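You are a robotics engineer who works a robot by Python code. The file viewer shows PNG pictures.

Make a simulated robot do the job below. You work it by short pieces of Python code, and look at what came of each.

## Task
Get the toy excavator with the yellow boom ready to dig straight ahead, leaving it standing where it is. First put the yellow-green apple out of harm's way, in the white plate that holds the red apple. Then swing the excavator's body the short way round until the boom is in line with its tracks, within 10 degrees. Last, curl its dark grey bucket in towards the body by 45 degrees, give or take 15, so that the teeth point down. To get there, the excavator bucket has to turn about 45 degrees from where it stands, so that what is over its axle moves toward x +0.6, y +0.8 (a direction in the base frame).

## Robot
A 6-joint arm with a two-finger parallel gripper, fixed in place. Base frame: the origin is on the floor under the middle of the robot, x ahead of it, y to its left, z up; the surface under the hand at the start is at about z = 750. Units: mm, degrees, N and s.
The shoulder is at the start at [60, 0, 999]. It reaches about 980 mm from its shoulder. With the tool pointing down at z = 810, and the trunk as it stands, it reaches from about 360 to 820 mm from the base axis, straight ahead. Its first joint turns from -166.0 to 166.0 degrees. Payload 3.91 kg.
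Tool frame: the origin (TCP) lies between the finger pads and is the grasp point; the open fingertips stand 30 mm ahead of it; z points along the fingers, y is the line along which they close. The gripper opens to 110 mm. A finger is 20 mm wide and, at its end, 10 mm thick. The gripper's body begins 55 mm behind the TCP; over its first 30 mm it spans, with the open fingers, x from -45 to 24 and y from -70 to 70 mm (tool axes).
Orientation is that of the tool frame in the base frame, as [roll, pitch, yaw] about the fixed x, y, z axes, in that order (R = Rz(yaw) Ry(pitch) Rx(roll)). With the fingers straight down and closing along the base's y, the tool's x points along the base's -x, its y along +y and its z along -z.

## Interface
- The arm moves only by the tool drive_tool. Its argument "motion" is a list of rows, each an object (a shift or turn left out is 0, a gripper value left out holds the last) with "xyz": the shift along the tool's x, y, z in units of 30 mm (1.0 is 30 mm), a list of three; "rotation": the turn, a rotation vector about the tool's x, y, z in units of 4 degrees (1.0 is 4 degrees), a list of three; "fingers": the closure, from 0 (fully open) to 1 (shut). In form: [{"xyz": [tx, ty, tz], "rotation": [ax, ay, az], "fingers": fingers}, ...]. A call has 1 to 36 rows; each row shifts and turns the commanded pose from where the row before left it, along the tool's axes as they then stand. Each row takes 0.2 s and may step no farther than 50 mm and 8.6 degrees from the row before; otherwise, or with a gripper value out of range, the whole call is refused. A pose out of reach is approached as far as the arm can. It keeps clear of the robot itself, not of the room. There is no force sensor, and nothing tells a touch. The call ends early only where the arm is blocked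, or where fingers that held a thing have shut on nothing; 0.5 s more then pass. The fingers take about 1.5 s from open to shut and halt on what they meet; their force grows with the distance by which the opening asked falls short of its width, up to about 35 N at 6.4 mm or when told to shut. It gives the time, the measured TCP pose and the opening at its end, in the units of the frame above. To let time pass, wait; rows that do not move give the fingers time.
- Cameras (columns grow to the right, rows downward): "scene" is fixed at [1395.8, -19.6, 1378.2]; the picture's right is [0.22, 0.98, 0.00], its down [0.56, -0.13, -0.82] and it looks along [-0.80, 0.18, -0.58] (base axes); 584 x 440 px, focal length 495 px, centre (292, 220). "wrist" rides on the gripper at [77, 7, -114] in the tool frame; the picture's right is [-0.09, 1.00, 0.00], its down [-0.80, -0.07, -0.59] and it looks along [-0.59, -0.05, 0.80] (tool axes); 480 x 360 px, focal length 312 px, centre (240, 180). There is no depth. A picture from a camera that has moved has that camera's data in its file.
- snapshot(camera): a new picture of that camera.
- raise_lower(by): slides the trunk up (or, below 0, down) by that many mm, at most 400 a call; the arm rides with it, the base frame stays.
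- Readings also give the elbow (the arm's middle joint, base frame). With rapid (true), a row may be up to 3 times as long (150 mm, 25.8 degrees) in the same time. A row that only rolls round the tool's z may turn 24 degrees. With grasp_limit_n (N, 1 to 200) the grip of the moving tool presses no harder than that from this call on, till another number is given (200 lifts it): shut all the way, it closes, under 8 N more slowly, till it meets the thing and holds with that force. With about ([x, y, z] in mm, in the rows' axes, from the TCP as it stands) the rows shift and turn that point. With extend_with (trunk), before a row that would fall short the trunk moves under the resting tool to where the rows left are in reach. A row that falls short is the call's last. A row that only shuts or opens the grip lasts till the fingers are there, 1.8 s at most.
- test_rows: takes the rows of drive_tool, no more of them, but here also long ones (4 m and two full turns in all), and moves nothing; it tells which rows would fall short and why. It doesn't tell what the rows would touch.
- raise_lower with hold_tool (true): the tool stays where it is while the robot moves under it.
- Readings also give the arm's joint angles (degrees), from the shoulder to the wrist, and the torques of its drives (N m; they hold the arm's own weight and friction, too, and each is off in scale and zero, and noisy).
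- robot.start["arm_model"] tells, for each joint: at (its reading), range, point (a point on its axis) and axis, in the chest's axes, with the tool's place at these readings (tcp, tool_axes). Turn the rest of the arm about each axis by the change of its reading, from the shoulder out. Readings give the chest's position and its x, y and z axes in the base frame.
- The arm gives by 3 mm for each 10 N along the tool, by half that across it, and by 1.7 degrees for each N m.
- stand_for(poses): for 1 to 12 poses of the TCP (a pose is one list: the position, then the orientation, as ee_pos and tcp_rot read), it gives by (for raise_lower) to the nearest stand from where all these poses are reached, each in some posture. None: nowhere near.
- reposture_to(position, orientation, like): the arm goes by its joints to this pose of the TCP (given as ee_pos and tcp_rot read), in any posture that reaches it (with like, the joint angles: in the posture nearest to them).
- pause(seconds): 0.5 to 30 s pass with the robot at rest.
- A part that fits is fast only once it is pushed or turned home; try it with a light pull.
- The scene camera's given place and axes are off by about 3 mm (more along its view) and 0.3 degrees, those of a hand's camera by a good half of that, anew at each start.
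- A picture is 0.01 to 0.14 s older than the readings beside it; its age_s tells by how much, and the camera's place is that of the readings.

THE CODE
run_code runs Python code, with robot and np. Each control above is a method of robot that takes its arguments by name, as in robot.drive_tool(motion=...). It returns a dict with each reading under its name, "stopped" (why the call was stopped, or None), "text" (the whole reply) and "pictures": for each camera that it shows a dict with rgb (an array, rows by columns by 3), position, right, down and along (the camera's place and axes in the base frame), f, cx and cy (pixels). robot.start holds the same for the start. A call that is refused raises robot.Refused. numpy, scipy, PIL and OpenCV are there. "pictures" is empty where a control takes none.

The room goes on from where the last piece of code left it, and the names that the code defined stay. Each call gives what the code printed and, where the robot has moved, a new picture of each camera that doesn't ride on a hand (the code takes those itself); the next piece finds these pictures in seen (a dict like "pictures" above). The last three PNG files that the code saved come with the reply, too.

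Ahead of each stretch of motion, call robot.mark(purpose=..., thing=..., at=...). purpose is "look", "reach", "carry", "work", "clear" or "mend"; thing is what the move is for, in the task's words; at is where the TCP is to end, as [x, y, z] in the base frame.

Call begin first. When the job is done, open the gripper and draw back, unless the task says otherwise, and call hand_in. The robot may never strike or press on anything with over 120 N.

Request:
begin()

```text
The code runs in /workdir/runs/start0.
clock: 0.0
ee_pos: [408.3, 161.9, 1097.0]
tcp_rot: [180.0, -0.1, -180.0]
opening: 110.0
joint angles: [-25.0, -1.8, 0.0, 112.8, 0.0, 69.0, 25.0]
joint torques: [0.54, -11.29, 0.61, -11.05, -0.06, 0.08, 0.16]
elbow: [81.2, 12.5, 1397.3]
trunk travel left (down, up): [-424.0, 186.0]
chest position: [-0.8, 0.6, 999.5]
chest axes: [[1.0, 0.0, 0.0], [0.0, 1.0, 0.0], [0.0, 0.0, 1.0]]
at 0 s; pictures: scene
```

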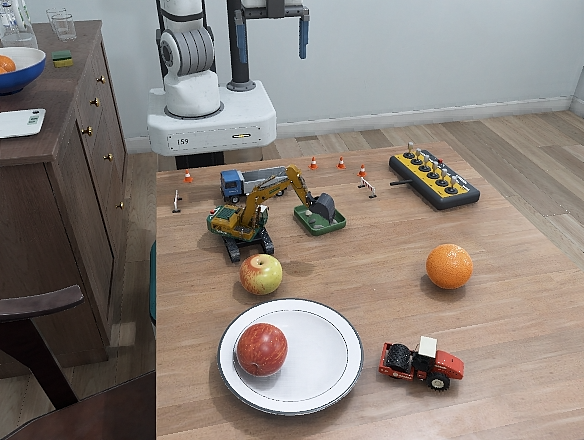

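```python
import numpy as np, cv2
from PIL import Image
s=robot.start
print({k:v for k,v in s.items() if k not in('pictures','text')})
sc=s['pictures']['scene']
print({k:v for k,v in sc.items() if k!='rgb'})
im=Image.fromarray(sc['rgb']); im.crop((190,140,370,310)).resize((1080,1020),Image.LANCZOS).save('a.png')
w=robot.snapshot(camera='wrist')
wp=w['pictures']['wrist']
print({k:v for k,v in wp.items() if k!='rgb'})
Image.fromarray(wp['rgb']).resize((1200,900),Image.LANCZOS).save('b.png')
im.resize((1460,1100),Image.LANCZOS).save('c.png')
```

```text
{'stopped': None, 'clock': 0.0, 'ee_pos': [408.3, 161.9, 1097.0], 'tcp_rot': [180.0, -0.1, -180.0], 'opening': 110.0, 'joint angles': [-25.0, -1.8, 0.0, 112.8, 0.0, 69.0, 25.0], 'joint torques': [0.54, -11.29, 0.61, -11.05, -0.06, 0.08, 0.16], 'elbow': [81.2, 12.5, 1397.3], 'trunk travel left (down, up)': [-424.0, 186.0], 'chest position': [-0.8, 0.6, 999.5], 'chest axes': [[1.0, 0.0, 0.0], [0.0, 1.0, 0.0], [0.0, 0.0, 1.0]], 'arm_model': {'at': [-24.99, -1.75, 0.0, 112.77, 0.0, 68.98, 24.99], 'range': [[-164.0, 164.0], [-84.0, 118.0], [0.0, 0.0], [2.0, 147.0], [-164.0, 164.0], [-115.0, 115.0], [-172.0, 172.0]], 'point': [[60.0, 0.0, -159.8], [60.0, 0.0, 0.2], [56.6, -1.6, 120.1], [83.1, 10.7, 401.1], [195.6, 63.2, 393.9], [408.4, 162.4, 303.7], [408.4, 162.4, 233.7]], 'axis': [[0.0, 0.0, -1.0], [-0.4224, 0.9064, 0.0], [0.0, 0.0, 0.0], [-0.4224, 0.9064, 0.0], [0.8461, 0.3943, -0.3587], [-0.4224, 0.9064, 0.0], [0.0, -0.0001, -1.0]], 'slides': [False, False, False, False, False, False, False], 'tcp': [408.4, 162.4, 98.7], 'tool_axes': [[-1.0, 0.0, 0.0], [0.0, 1.0, -0.0001], [0.0, -0.0001, -1.0]]}}
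{'position': array([1395.8,  -19.6, 1378.2]), 'right': array([0.221 , 0.9753, 0.    ]), 'down': array([ 0.562 , -0.1273, -0.8173]), 'along': array([-0.7971,  0.1806, -0.5763]), 'f': 495.1, 'cx': 292.0, 'cy': 220.0, 'age_s': 0.057}
{'position': array([ 332.8,  169.4, 1213.2]), 'right': array([8.650e-02, 9.962e-01, 1.000e-04]), 'down': array([ 0.8005, -0.0695,  0.5954]), 'along': array([ 0.5931, -0.0514, -0.8035]), 'f': 312.3, 'cx': 240.0, 'cy': 180.0, 'age_s': 0.044}
at 0 s; pictures: a.png, b.png, c.png
```

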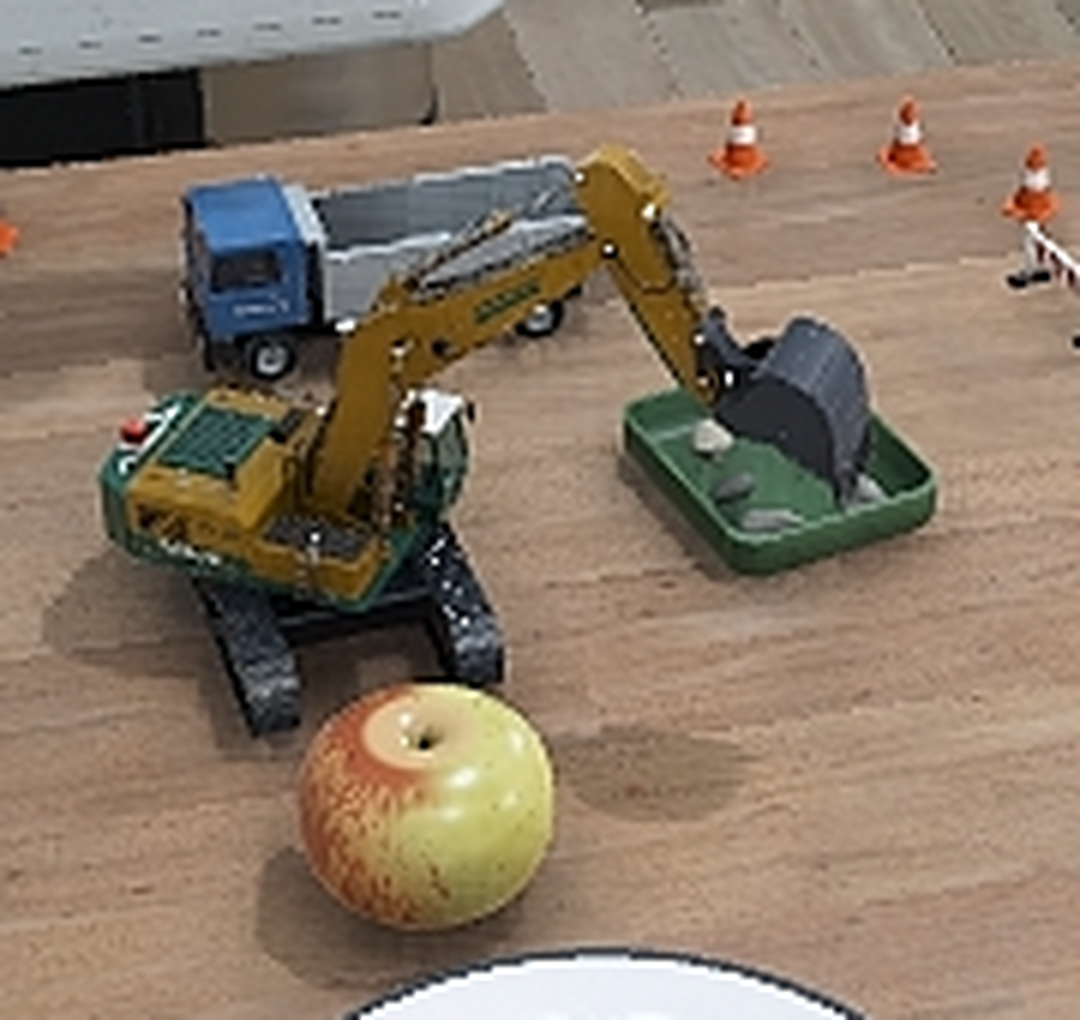

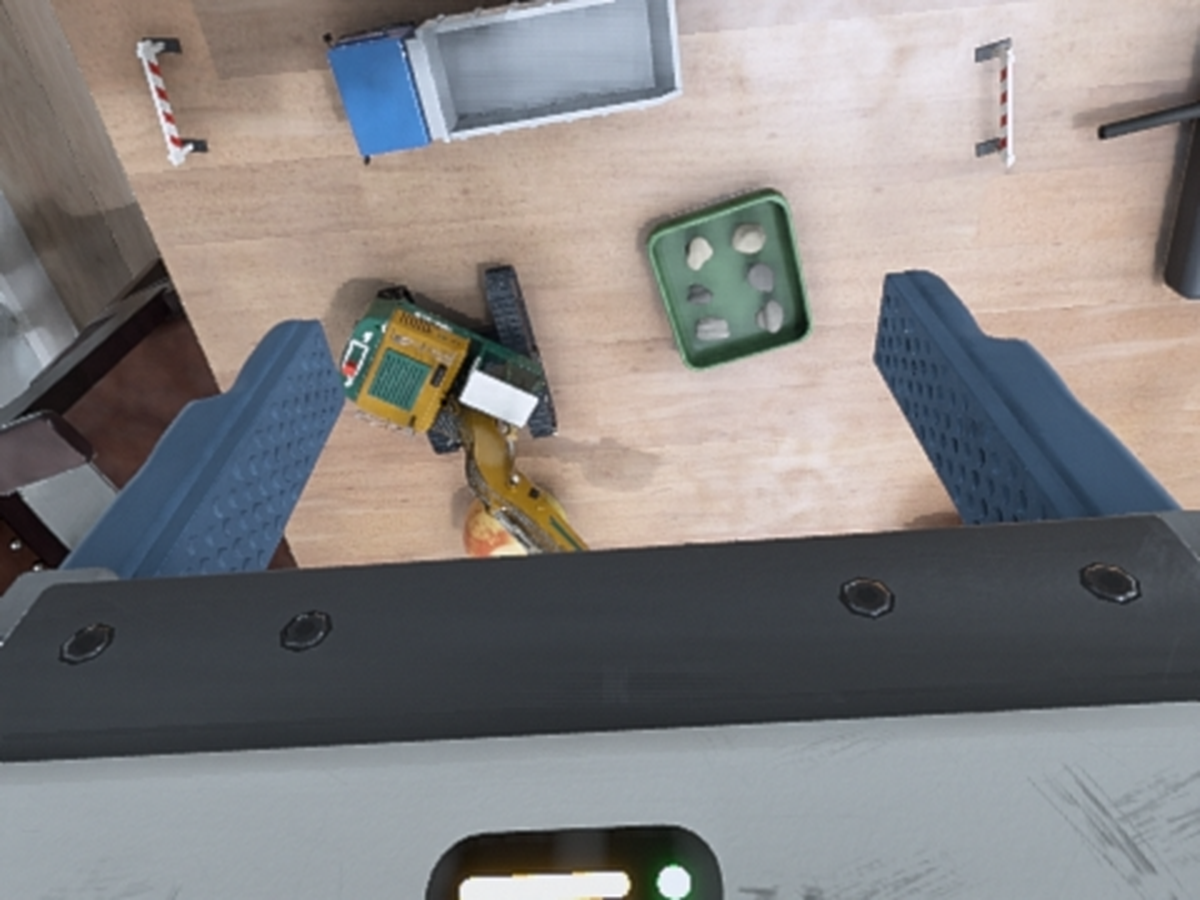

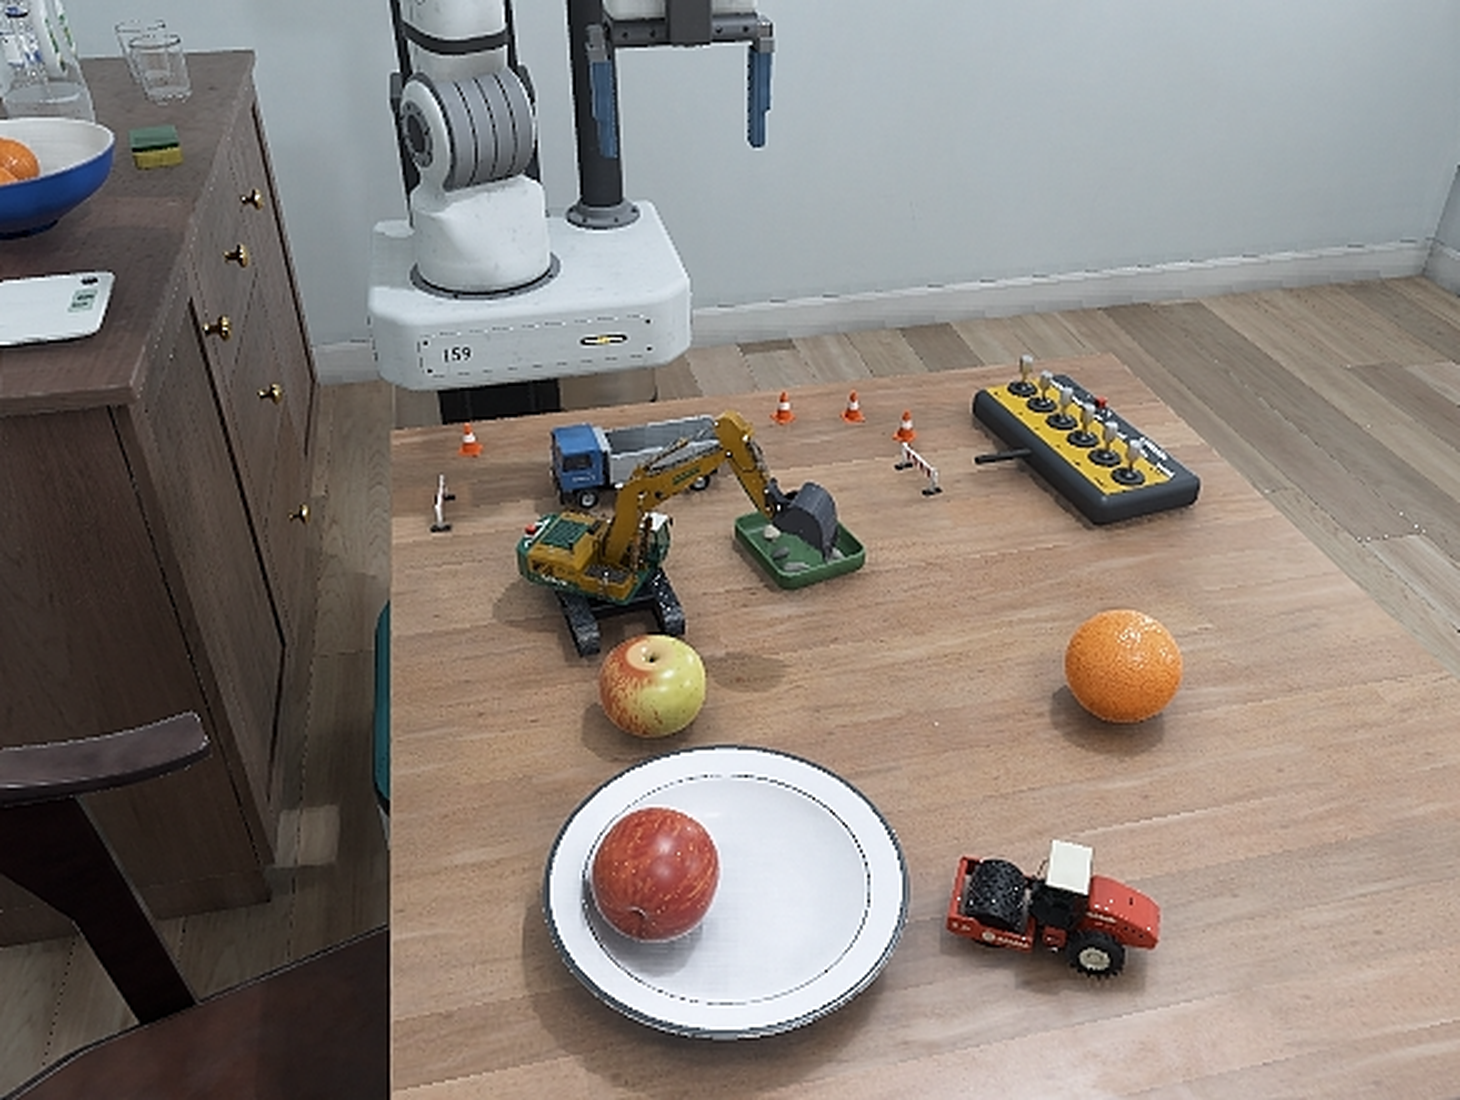

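```python
from scipy.spatial.transform import Rotation as Rot
def ray(c,u,v):
    d=np.array(c['along'])+np.array(c['right'])*(u-c['cx'])/c['f']+np.array(c['down'])*(v-c['cy'])/c['f']
    return np.array(c['position'],float),d/np.linalg.norm(d)
def onz(c,u,v,z):
    p,d=ray(c,u,v); return p+d*(z-p[2])/d[2]
def proj(c,P):
    q=np.array(P,float)-np.array(c['position']); z=q@np.array(c['along'])
    return np.stack([c['cx']+c['f']*(q@np.array(c['right']))/z, c['cy']+c['f']*(q@np.array(c['down']))/z],-1)
def tri(*obs):
    A=np.zeros((3,3));b=np.zeros(3);L=[]
    for c,u,v in obs:
        p,d=ray(c,u,v);M=np.eye(3)-np.outer(d,d);A+=M;b+=M@p;L.append((M,p))
    X=np.linalg.solve(A,b)
    return X.round(1),[round(float(np.linalg.norm(M@(X-p))),1) for M,p in L]
def crop(c,box,name,k=None,grid=10,pts=None):
    x0,y0,x1,y1=box
    if k is None: k=int(1100/max(x1-x0,y1-y0))
    im=np.array(Image.fromarray(c['rgb']).crop(box).resize(((x1-x0)*k,(y1-y0)*k),Image.BICUBIC)).copy()
    if grid:
        for x in range((x0//grid+1)*grid,x1,grid):
            X=int((x-x0)*k); cv2.line(im,(X,0),(X,8),(255,255,0),1); cv2.putText(im,str(x),(X-12,20),0,0.4,(255,255,0),1)
            for y in range((y0//grid+1)*grid,y1,grid):
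                cv2.circle(im,(X,int((y-y0)*k)),1,(0,255,255),-1)
        for y in range((y0//grid+1)*grid,y1,grid):
            Y=int((y-y0)*k); cv2.line(im,(0,Y),(8,Y),(255,255,0),1); cv2.putText(im,str(y),(10,Y+4),0,0.4,(255,255,0),1)
    if pts is not None:
        for P in pts:
            u,v=proj(c,P); cv2.circle(im,(int((u-x0)*k),int((v-y0)*k)),3,(255,0,255),-1)
    Image.fromarray(im).save(name)
S0=sc;W0=wp
# table height check
print('barrier foot', tri((S0,932/2.5,491/2.5),(W0,990/2.5,148/2.5)))
print('stone', tri((S0,190+712/6,140+435/6),(W0,699/2.5,252/2.5)))
print('beacon', tri((S0,190+133/6,140+430/6),(W0,349/2.5,369/2.5)))
for n,u,v,r in [('apple',261.1,274.3,21.2),('red',262.3,349.5,26),('orange',449.4,266.5,23)]:
    for z in (780,785,790):
        P=onz(S0,u,v,z);print(n,P.round(1),(P-S0['position'])@S0['along']*r/495.1)
for u,v in [(545,890),(908,890),(730,745),(730,1035)]:
    print(onz(S0,u/2.5,v/2.5,772).round())
crop(S0,(200,155,350,300),'a.png');crop(W0,(120,90,260,230),'b.png')
```

```text
barrier foot (array([478.8, 381.8, 752.2]), [1.3, 1.3])
stone (array([522.9, 214.5, 761.4]), [1.4, 1.4])
beacon (array([553.9,   4.2, 816.6]), [1.8, 1.8])
apple [722.8  75.4 780. ] 38.46849333477141
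apple [728.4  74.6 785. ] 38.146957950829815
apple [734.   73.8 790. ] 37.825422566888236
red [893.5  47.6 780. ] 39.765869985146345
red [897.7  47.1 785. ] 39.43349059710601
red [901.9  46.5 790. ] 39.10111120906566
orange [778.4 418.9 780. ] 42.55719164356975
orange [783.5 415.2 785. ] 42.201481248688694
orange [788.7 411.6 790. ] 41.845770853807636
[884. -20. 772.]
[933. 197. 772.]
[787. 118. 772.]
[1006.   69.  772.]
at 0 s; pictures: a.png, b.png
```

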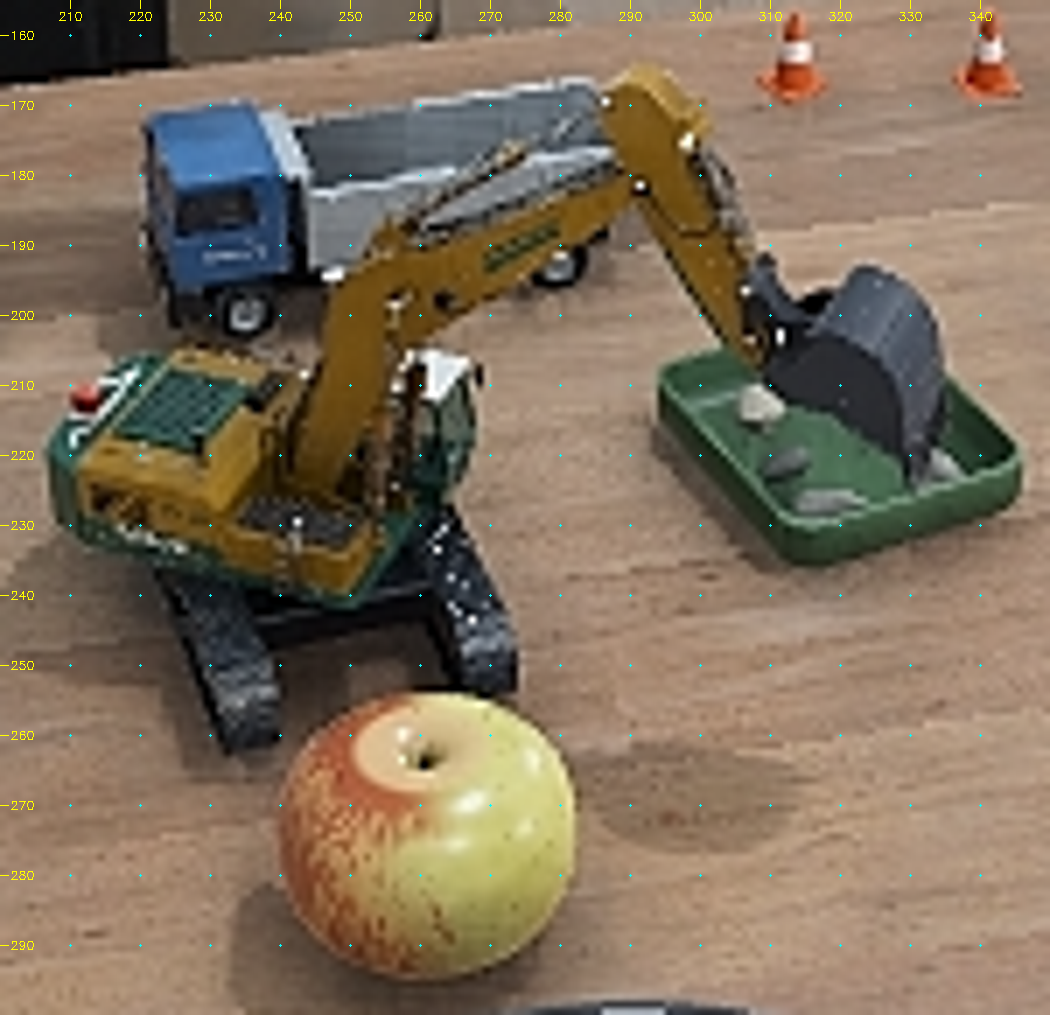

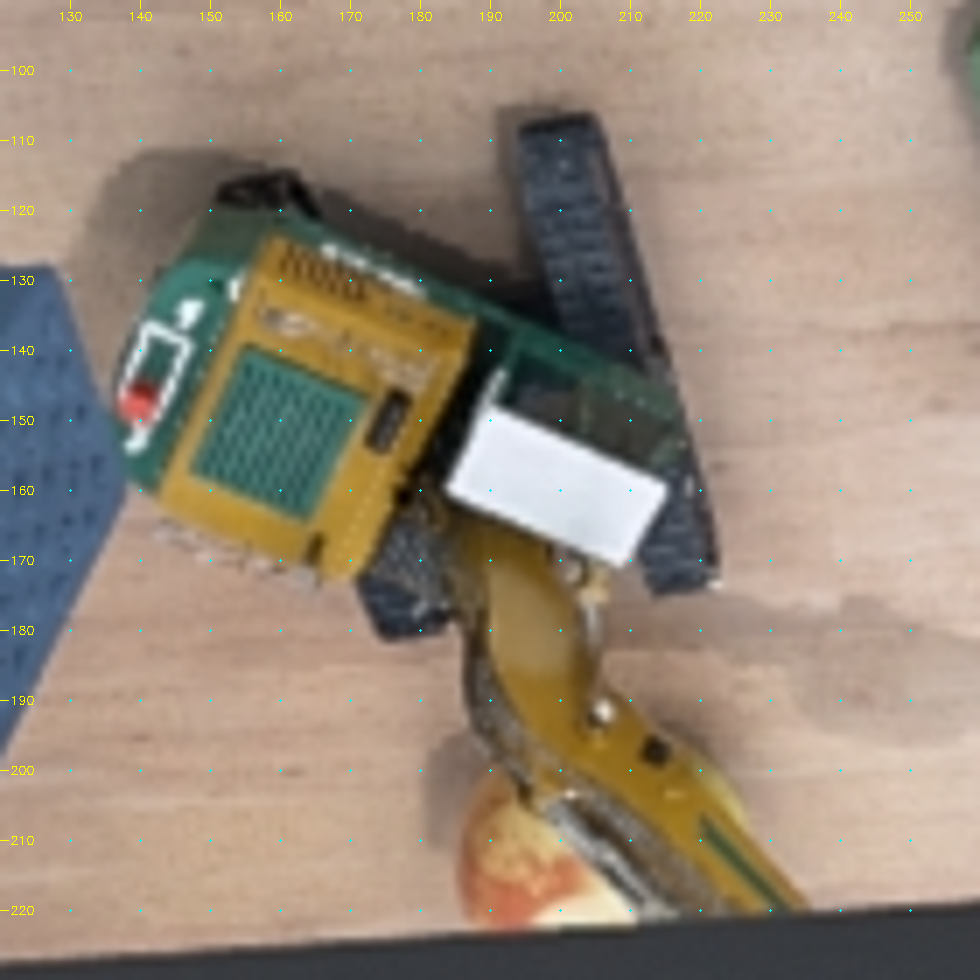

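```python
def ang(a,b): d=np.array(b)-np.array(a); return np.degrees(np.arctan2(d[1],d[0]))
print('roof front-left corner',tri((S0,267.5,206.5),(W0,215,160)))
print('roof front-right corner',tri((S0,262,212.5),(W0,209,171)))
print('grille FR',tri((S0,227.5,219.5),(W0,164,164.5)))
print('grille RR',tri((S0,216,217),(W0,147,157.5)))
print('grille FL',tri((S0,236.5,210),(W0,172,146.5)))
z=838
R=[onz(W0,u,v,z) for u,v in [(189.5,148),(215,160),(209,171),(184,160)]]
print(np.round(R),ang(R[0],R[1]),ang(R[3],R[2]))
z=777
T=[onz(W0,u,v,z) for u,v in [(194,111),(213,174),(204.5,109),(222,172.5),(175,181),(183.5,180),(152,119),(161,117)]]
print(np.round(T),ang(T[0],T[1]),ang(T[2],T[3]))
T2=[onz(S0,u,v,z) for u,v in [(223,238),(231.5,251),(232,238),(239,249),(260,235),(266.5,245.5),(266,231),(273.5,244)]]
print(np.round(T2),[ang(T2[i],T2[i+1]) for i in (0,2,4,6)])
print(onz(S0,299,269,750),onz(W0,246,186,750))
```

```text
roof front-left corner (array([577.9, 113.3, 828.1]), [1.9, 1.9])
roof front-right corner (array([596.5, 100.3, 827.9]), [0.5, 0.5])
grille FR (array([587. ,  31.9, 815.4]), [1.1, 1.1])
grille RR (array([572.5,  10. , 815.2]), [1.8, 1.8])
grille FL (array([557. ,  52.3, 815.4]), [2.5, 2.5])
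[[549.  80. 838.]
 [571. 113. 838.]
 [589. 102. 838.]
 [567.  69. 838.]] 55.15704578658919 56.05854814237213
[[521.  84. 777.]
 [638.  97. 777.]
 [519. 100. 777.]
 [636. 112. 777.]
 [647.  28. 777.]
 [646.  44. 777.]
 [528.  18. 777.]
 [526.  33. 777.]] 6.034932786893452 5.8560582689544125
[[595.  20. 777.]
 [640.  32. 777.]
 [599.  38. 777.]
 [637.  47. 777.]
 [601.  94. 777.]
 [638. 101. 777.]
 [591. 108. 777.]
 [636. 115. 777.]] [np.float64(14.261646567752177), np.float64(13.092700287906379), np.float64(10.2549337563712), np.float64(8.334350396144874)]
[690.01399465 154.1718174  750.        ] [689.61360275 149.75291607 750.        ]
at 0 s; pictures: none, as the robot has not moved
```

```python
C=np.array([583,65,0.]);th=np.radians(55)
def onplane(c,u,v,C,th,off=0):
    n=np.array([-np.sin(th),np.cos(th),0]);e=np.array([np.cos(th),np.sin(th),0])
    p,d=ray(c,u,v);t=((C+off*n-p)@n)/(d@n);X=p+t*d
    return X.round(1),round(float((X-C)@e),1)
for n,u,v,o in [('boom knee',253,195,-8),('stick pin',291.5,181.5,-8),('stick top',290,166.5,-6),('bucket pin',308,206,-8),('link top',309,192,-6),('bucket back',321,203,-17),('tooth',330,224,-17),('bucket rear',309,210,-17),('blackdot',263.5,198,-8)]:
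    print(n,onplane(S0,u,v,C,th,o))
print('blackdot',onplane(W0,213.5,197,C,th,8))
print(robot.stand_for(poses=[[728,75,790,180,0,180],[905,135,800,180,0,180]]))
for p in (0,-10,-20,-30):
    R=Rot.from_euler('y',p,degrees=True)*Rot.from_euler('xyz',[180,0,180],degrees=True)
    print(p,robot.stand_for(poses=[[905,135,800]+list(R.as_euler('xyz',degrees=True))])['text'])
crop(S0,(205,240,385,425),'a.png')
```

```text
boom knee (array([605.8,  83.7, 876.8]), 28.4)
stick pin (array([651. , 148.2, 924.1]), 107.2)
stick top (array([647.3, 146.4, 952.9]), 103.5)
bucket pin (array([669.6, 174.8, 879.7]), 139.6)
link top (array([668.3, 176.4, 908.7]), 140.2)
bucket back (array([692.8, 192.2, 898.5]), 167.2)
tooth (array([703.5, 207.5, 857.9]), 185.9)
bucket rear (array([680.1, 174. , 877.9]), 145.0)
blackdot (array([618.4, 101.6, 875.3]), 50.2)
blackdot (array([604.2, 109.2, 880.7]), 48.3)
{'stopped': None, 'text': 'by: None', 'by': None, 'pictures': {}}
0 by: None
-10 by: None
-20 by: None
-30 by: None
at 0 s; pictures: scene, a.png
```

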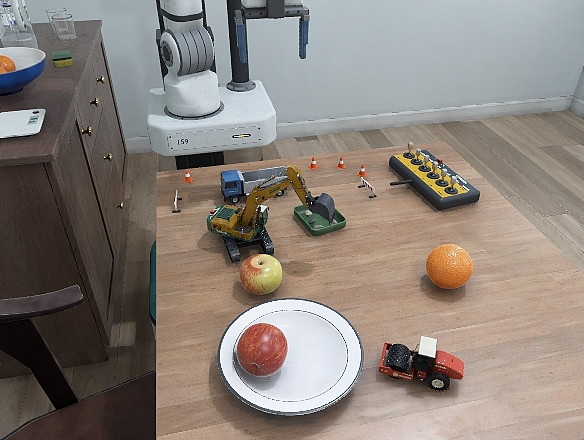

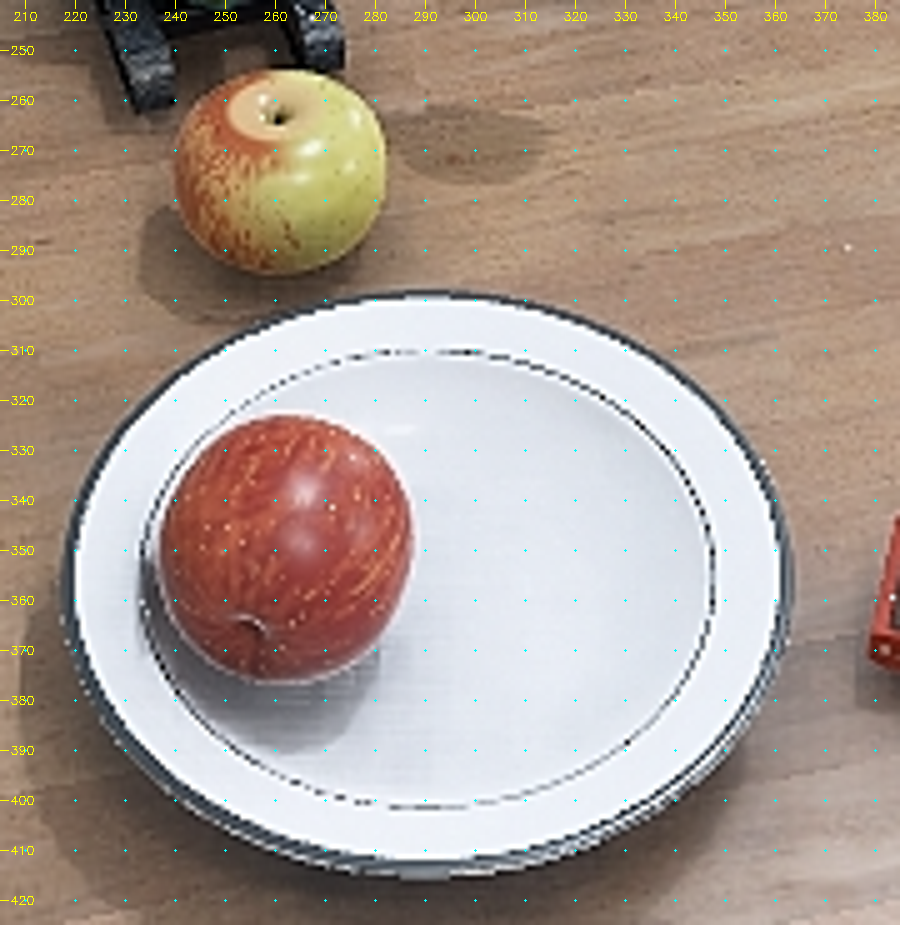

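```python
from scipy.spatial.transform import Slerp, RotationSpline
from scipy.interpolate import CubicSpline, PchipInterpolator
R0=Rot.from_euler('xyz',[180,0,180],degrees=True)
def ori(yaw,tilt): return Rot.from_euler('z',yaw,degrees=True)*Rot.from_euler('y',-tilt,degrees=True)*R0
def pose_of(r): return np.array(r['ee_pos'],float),Rot.from_euler('xyz',r['tcp_rot'],degrees=True)
def to_rows(p0,poses,fing=None):
    rows=[];p,R=p0
    for i,(q,Q) in enumerate(poses):
        r={'xyz':[float(x) for x in R.inv().apply(q-p)/30],'rotation':[float(x) for x in (R.inv()*Q).as_rotvec(degrees=True)/4]}
        if fing is not None:
            f=fing[i] if hasattr(fing,'__len__') else fing
            if f is not None: r['fingers']=float(f)
        rows.append(r);p,R=q,Q
    return rows
def ease(n,a=3,b=3):
    v=np.ones(n)
    for i in range(n): v[i]=min(1,(i+0.7)/a if a else 1,(n-i-0.5)/b if b else 1)
    return np.cumsum(v)/v.sum()
def path(wps,step=32,rstep=6.5,a=2.5,b=3):
    P=np.array([w[0] for w in wps]);Rs=Rot.concatenate([w[1] for w in wps])
    d=[max(np.linalg.norm(P[i+1]-P[i])/step,np.degrees((Rs[i].inv()*Rs[i+1]).magnitude())/rstep) for i in range(len(P)-1)]
    t=np.r_[0,np.cumsum(d)]
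    n=int(np.ceil(t[-1]+(a+b)/2))
    ss=np.clip(ease(n,a,b)*t[-1],0,t[-1])
    f=PchipInterpolator(t,P,axis=0);g=Slerp(t,Rs)
    return [(f(x),g(x)) for x in ss]
def wcam(p,R):
    return dict(position=p+R.apply([77,7,-114]),right=R.apply([-.0865,.9962,0]),down=R.apply([-.8,-.0695,-.595]),along=R.apply([-.593,-.0514,.8035]),f=312.3,cx=240,cy=180)
def exc_pts(thd):
    th=np.radians(thd);e=np.array([np.cos(th),np.sin(th),0]);n=np.array([-e[1],e[0],0]);L=[]
    def seg(a,b,w):
        for t in np.linspace(0,1,12):
            r,z=np.array(a)*(1-t)+np.array(b)*t
            for o in (-w,0,w): L.append(C+e*r+n*o+[0,0,z])
    seg((0,820),(25,890),10);seg((25,890),(103,955),9);seg((103,955),(122,942),8);seg((122,942),(142,910),7);seg((142,910),(168,899),18);seg((168,899),(183,875),18);seg((183,875),(186,857),18)
    seg((-70,820),(45,830),42)
    return np.array(L)
def boxd(q,lo,hi): return np.linalg.norm(np.maximum(0,np.maximum(np.array(lo)-q,q-np.array(hi))),axis=1).min()
def clear(p,R,pts,op=110):
    q=R.inv().apply(pts-p)
    return [round(min(boxd(q,[-10,op/2,-55],[10,op/2+16,30]),boxd(q,[-10,-op/2-16,-55],[10,-op/2,30]))),round(boxd(q,[-45,-73,-200],[24,73,-55])),round(boxd(q,[24,-45,-150],[105,55,-92]))]
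cur=pose_of(s)
A=np.array([728,75,785.]);Rg=ori(45,20);zg=Rg.apply([0,0,1])
G=(A-18*zg,Rg);PG=(A-130*zg,Rg)
L1=(np.array([570,85,1050.]),ori(22,14))
for q in path([cur,L1])+path([L1,PG,G]): print(q[0].round(),clear(*q,exc_pts(55)))
c=wcam(*L1)
print(proj(c,[[728,75,785],[900,47,790],[897,200,775],[1005,92,775],[690,205,880],[643,150,955],[640,105,777],[646,36,777]]).round())
Rp=ori(-15,20);Pp=(np.array([865,122,795.])-18*Rp.apply([0,0,1]),Rp)
print(robot.test_rows(motion=to_rows(cur,[L1,PG,G,(G[0]+[20,0,70],Rg),(Pp[0]+[0,0,60],Rp),Pp]))['text'])
for t in (-15,-18,-20,-22,-25):
    R=ori(7,t);print(t,robot.test_rows(motion=to_rows(cur,[(np.array([745,85,865.])-22*R.apply([0,0,1]),R)]))['text'])
```

```text
[ 415.  159. 1095.] [235, 262, 337]
[ 432.  150. 1090.] [217, 249, 322]
[ 457.  139. 1083.] [193, 231, 302]
[ 482.  127. 1075.] [170, 214, 282]
[ 507.  115. 1068.] [152, 199, 263]
[ 532.  103. 1061.] [130, 186, 246]
[ 553.   93. 1055.] [112, 176, 232]
[ 566.   87. 1051.] [102, 171, 224]
[ 570.   85. 1050.] [98, 169, 222]
[ 577.   81. 1045.] [91, 163, 215]
[ 595.   72. 1032.] [74, 148, 199]
[ 618.   62. 1013.] [51, 127, 177]
[640.  54. 992.] [31, 106, 158]
[659.  49. 970.] [13, 85, 139]
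[675.  46. 947.] [10, 65, 121]
[689.  44. 924.] [19, 48, 104]
[700.  44. 899.] [26, 37, 87]
[709.  47. 873.] [28, 30, 68]
[716.  55. 846.] [29, 27, 50]
[721.  63. 822.] [29, 24, 39]
[723.  69. 807.] [29, 21, 35]
[724.  71. 802.] [29, 19, 29]
[[194.  94.]
 [159. 174.]
 [244. 181.]
 [177. 205.]
 [305. 143.]
 [285. 153.]
 [234.  36.]
 [174.  23.]]
every row is in reach
-15 every row is in reach
-18 every row is in reach
-20 every row is in reach
-22 would fall short: row 1 (row 1: the arm is stretched; short by 5.0 mm and 0.0 degrees; no clear posture reaches the last pose from here; it does with the tool turned by [22.0, -19.0, -8.0] degrees about the base axes; with extend_with the robot looks for a place from which the rows are in reach)
-25 would fall short: row 1 (row 1: joint 5 at its end (1 is at the shoulder); short by 16.0 mm and 1.0 degrees; no clear posture reaches the last pose from here; it does with the tool turned by [22.0, -19.0, -9.0] degrees about the base axes; with extend_with the robot looks for a place from which the rows are in reach)
at 0 s; pictures: scene
```

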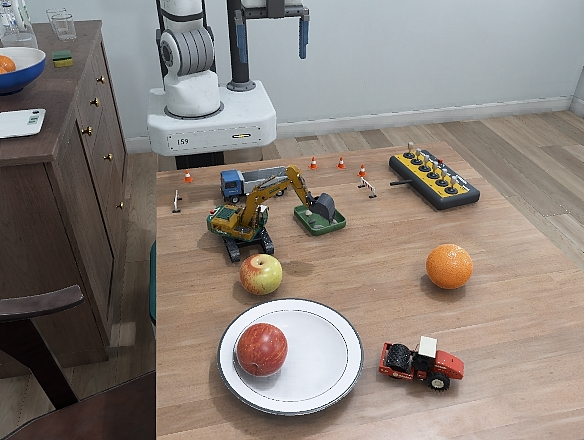

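```python
robot.mark(purpose='reach',thing='yellow-green apple',at=[724,71,802])
L1=(np.array([575,72,1050.]),ori(22,14))
def go(poses,fing=None,**kw):
    global cur,last
    r=robot.drive_tool(motion=to_rows(cur,poses,fing),**kw)
    last=r;cur=pose_of(r)
    print(r['stopped'],r['clock'],r['ee_pos'],r['tcp_rot'],r['opening'],r['joint angles'],'err',(cur[0]-poses[-1][0]).round(1),np.degrees((cur[1].inv()*poses[-1][1]).magnitude()).round(2))
    return r
def snap(n): return robot.snapshot(camera=n)['pictures'][n]
go(path([cur,L1],step=38))
W1=snap('wrist');S1=snap('scene')
crop(W1,(0,0,480,240),'a.png',k=3,grid=20);crop(W1,(210,20,360,190),'b.png')
```

```text
None 2.1 [575.2, 70.7, 1051.0] [-180.0, 14.2, -158.1] 110.0 [-6.3, 12.5, 0.0, 104.0, 4.9, 50.0, -18.2] err [ 0.2 -1.3  1. ] 0.22
at 2 s; pictures: scene, a.png, b.png
```

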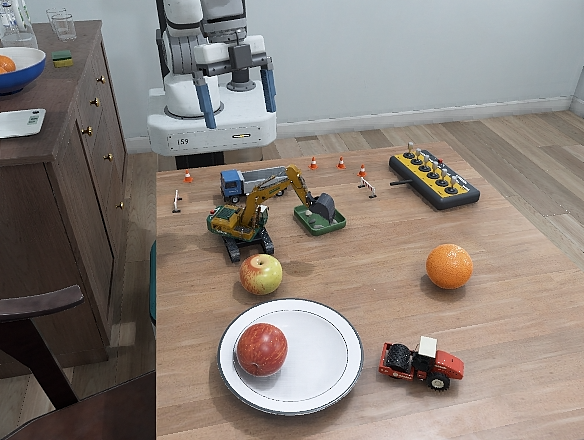

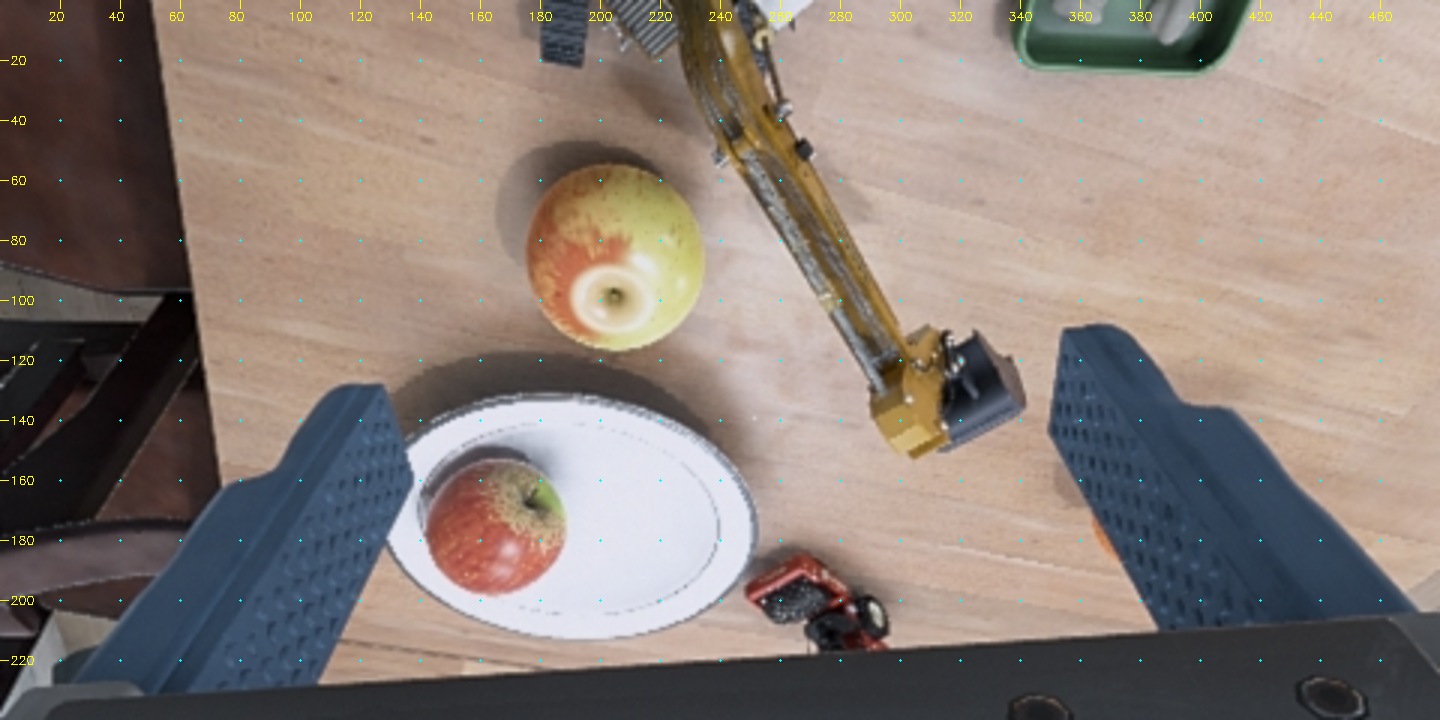

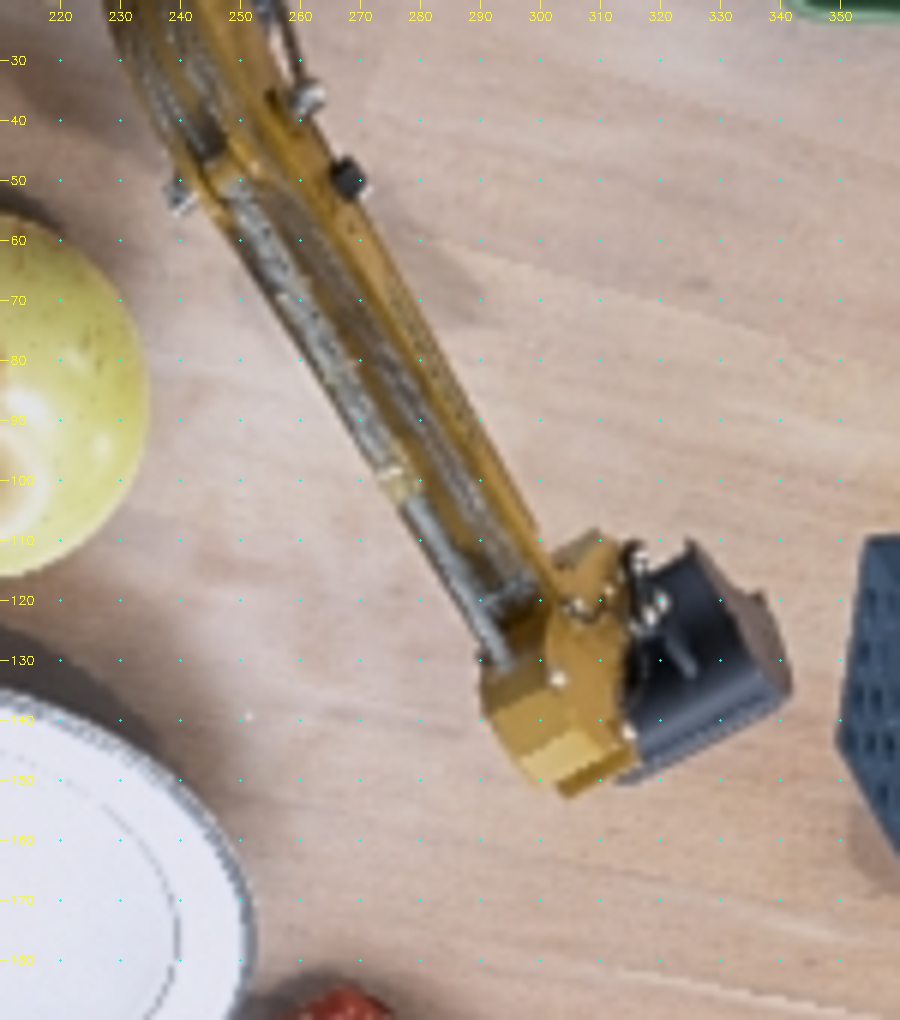

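```python
from scipy.optimize import least_squares
print('apple',tri((S0,261.2,274.3),(W1,205.3,85.5)),'stem',tri((S0,260.7,263.5),(W1,204.7,98.7)))
print('red',tri((S0,262.2,349.5),(W1,165.3,175.5)))
print('speck',tri((S0,936/2.5,722/2.5),(W1,251.4,139.4)))
def fitc(obs):
    def f(x):
        return [np.linalg.norm(onz(c,u,v,x[2])[:2]-x[:2])-x[3] for c,u,v in obs]
    r=least_squares(f,[897,92,775,110]);return r.x.round(1),np.round(r.fun,1)
print(fitc([(S0,290,298.3),(S0,218,355),(S0,362.5,355),(S0,290,413.3),(S0,240,314),(S0,340,313),(W1,185,132),(W1,252.5,177),(W1,195,213),(W1,143,197.5),(W1,230,143.5)]))
print(fitc([(S0,292,310.3),(S0,233.2,355),(S0,347.5,355),(S0,290,401.4),(S0,330.3,388.4),(W1,190,141.3),(W1,239.5,176),(W1,195,204.7),(W1,227,154.5)]))
print('stick top',tri((S0,292,165.5),(W1,302,146)))
print('cyl end',tri((S0,273,177),(W1,276.3,100.5)))
print('pin R',tri((S0,256.5,198.5),(W1,239.7,53.3)))
print('pin L',tri((W0,206,191.7),(W1,261.5,36.3)))
print('lamp L',tri((W0,213.5,197),(W1,268,49.5)))
crop(S1,(160,0,310,140),'a.png');crop(S1,(275,155,345,230),'b.png',grid=5);crop(W1,(120,40,270,220),'c.png')
```

```text
apple (array([720.9,  74.8, 778.2]), [1.1, 1.1]) stem (array([722.3,  75.1, 805.1]), [0.6, 0.6])
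red (array([904.3,  44.9, 792.8]), [1.1, 1.1])
speck (array([815.5, 213.1, 777.3]), [46.0, 46.0])
(array([907.7,  88.2, 787.3, 109.3]), array([-1. , -0.9, -0.7, -0.4, -0.1,  0.7,  0.2, -0.2, -0.1,  1.5,  1.1]))
(array([908.6,  88.2, 782.1,  86.4]), array([ 0. , -0.1,  0. , -0.1,  0.1,  0.3,  0.1,  0. , -0.3]))
stick top (array([641.7, 150.7, 950.9]), [0.7, 0.7])
cyl end (array([623. , 120.8, 921.4]), [0.9, 0.9])
pin R (array([615.5,  88.2, 874.1]), [0.5, 0.5])
pin L (array([592.5, 100.1, 881.6]), [0.7, 0.7])
lamp L (array([601.3, 109.2, 883.2]), [0.8, 0.8])
at 2 s; pictures: a.png, b.png, c.png
```

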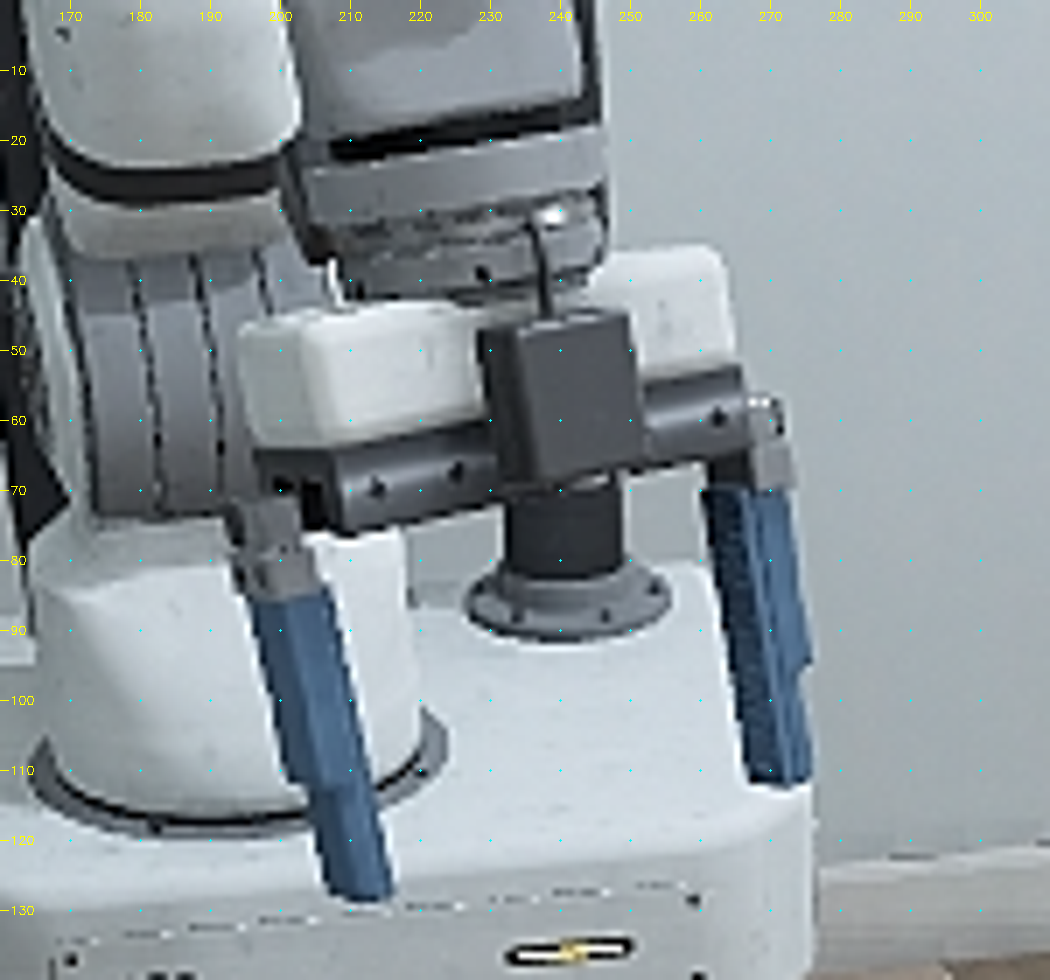

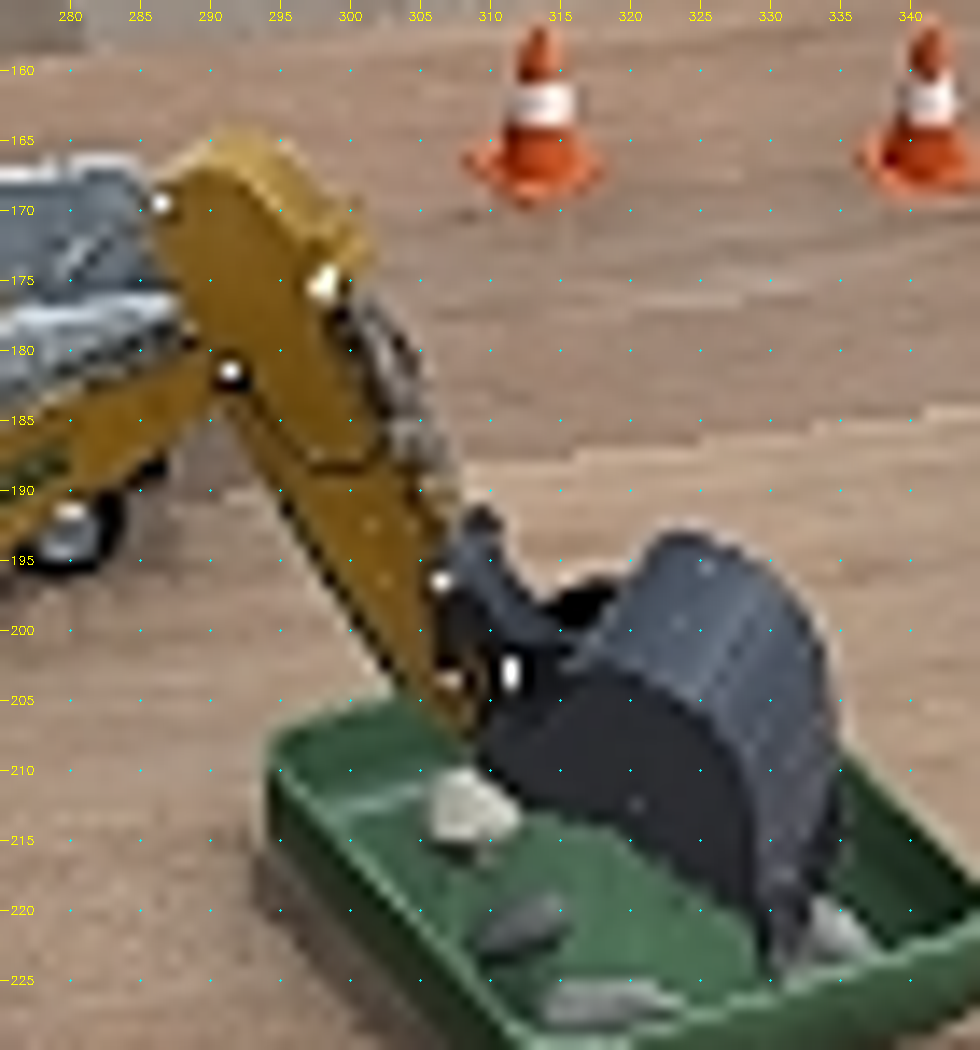

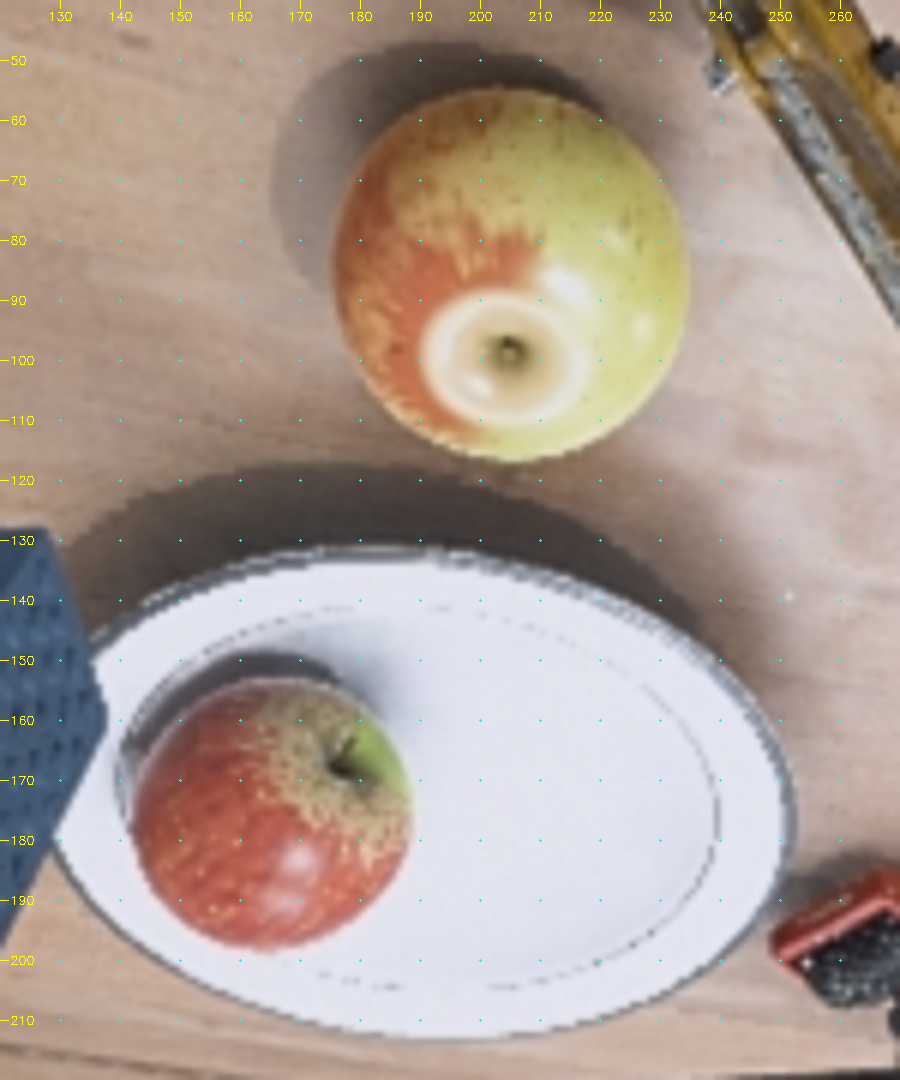

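```python
def tips(ps,op=110):
    p,R=ps
    return [p+R.apply([x,sg*y,30]) for sg in(-1,1) for x in(-10,10) for y in(op/2,op/2+10)]
P1=cur
crop(S1,(190,80,290,140),'a.png',pts=tips(P1),grid=0)
crop(S0,(225,20,325,80),'b.png',pts=tips(pose_of(s)),grid=0)
a=np.vstack([np.array(Image.open('a.png')),np.array(Image.open('b.png'))]);Image.fromarray(a).save('a.png')
crop(W1,(80,90,400,190),'b.png',k=4,pts=tips(P1),grid=0)
def avg(n,k=8):
    L=[snap(n) for _ in range(k)];c=dict(L[-1]);c['f32']=np.mean([x['rgb'] for x in L],0);c['rgb']=c['f32'].round().astype(np.uint8);return c
S1=avg('scene');W1=avg('wrist')
g=S1['f32'][290:420,210:370].mean(2);g1=cv2.resize(np.clip((g-195)*5,0,255).astype(np.uint8),None,fx=5,fy=5,interpolation=cv2.INTER_CUBIC)
g=W1['f32'][125:220,110:270].mean(2);g2=cv2.resize(np.clip((g-210)*9,0,255).astype(np.uint8),None,fx=5,fy=5,interpolation=cv2.INTER_CUBIC)
Image.fromarray(np.vstack([g1,g2])).save('c.png')
for c,P,u0,u1,v in [(W1,[721,75,780],175.5,235,85.5),(S0,[721,75,780],240,282.3,274),(W1,[904,45,793],142.5,188.7,176),(S0,[904,45,793],236.7,287.5,349)]:
    a_=np.arccos(ray(c,u0,v)[1]@ray(c,u1,v)[1])/2;print(2*np.sin(a_)*np.linalg.norm(c['position']-np.array(P)))
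```

```text
78.71736061547958
76.6462778428377
77.01504940330852
75.81523886658191
at 2 s; pictures: a.png, b.png, c.png
```

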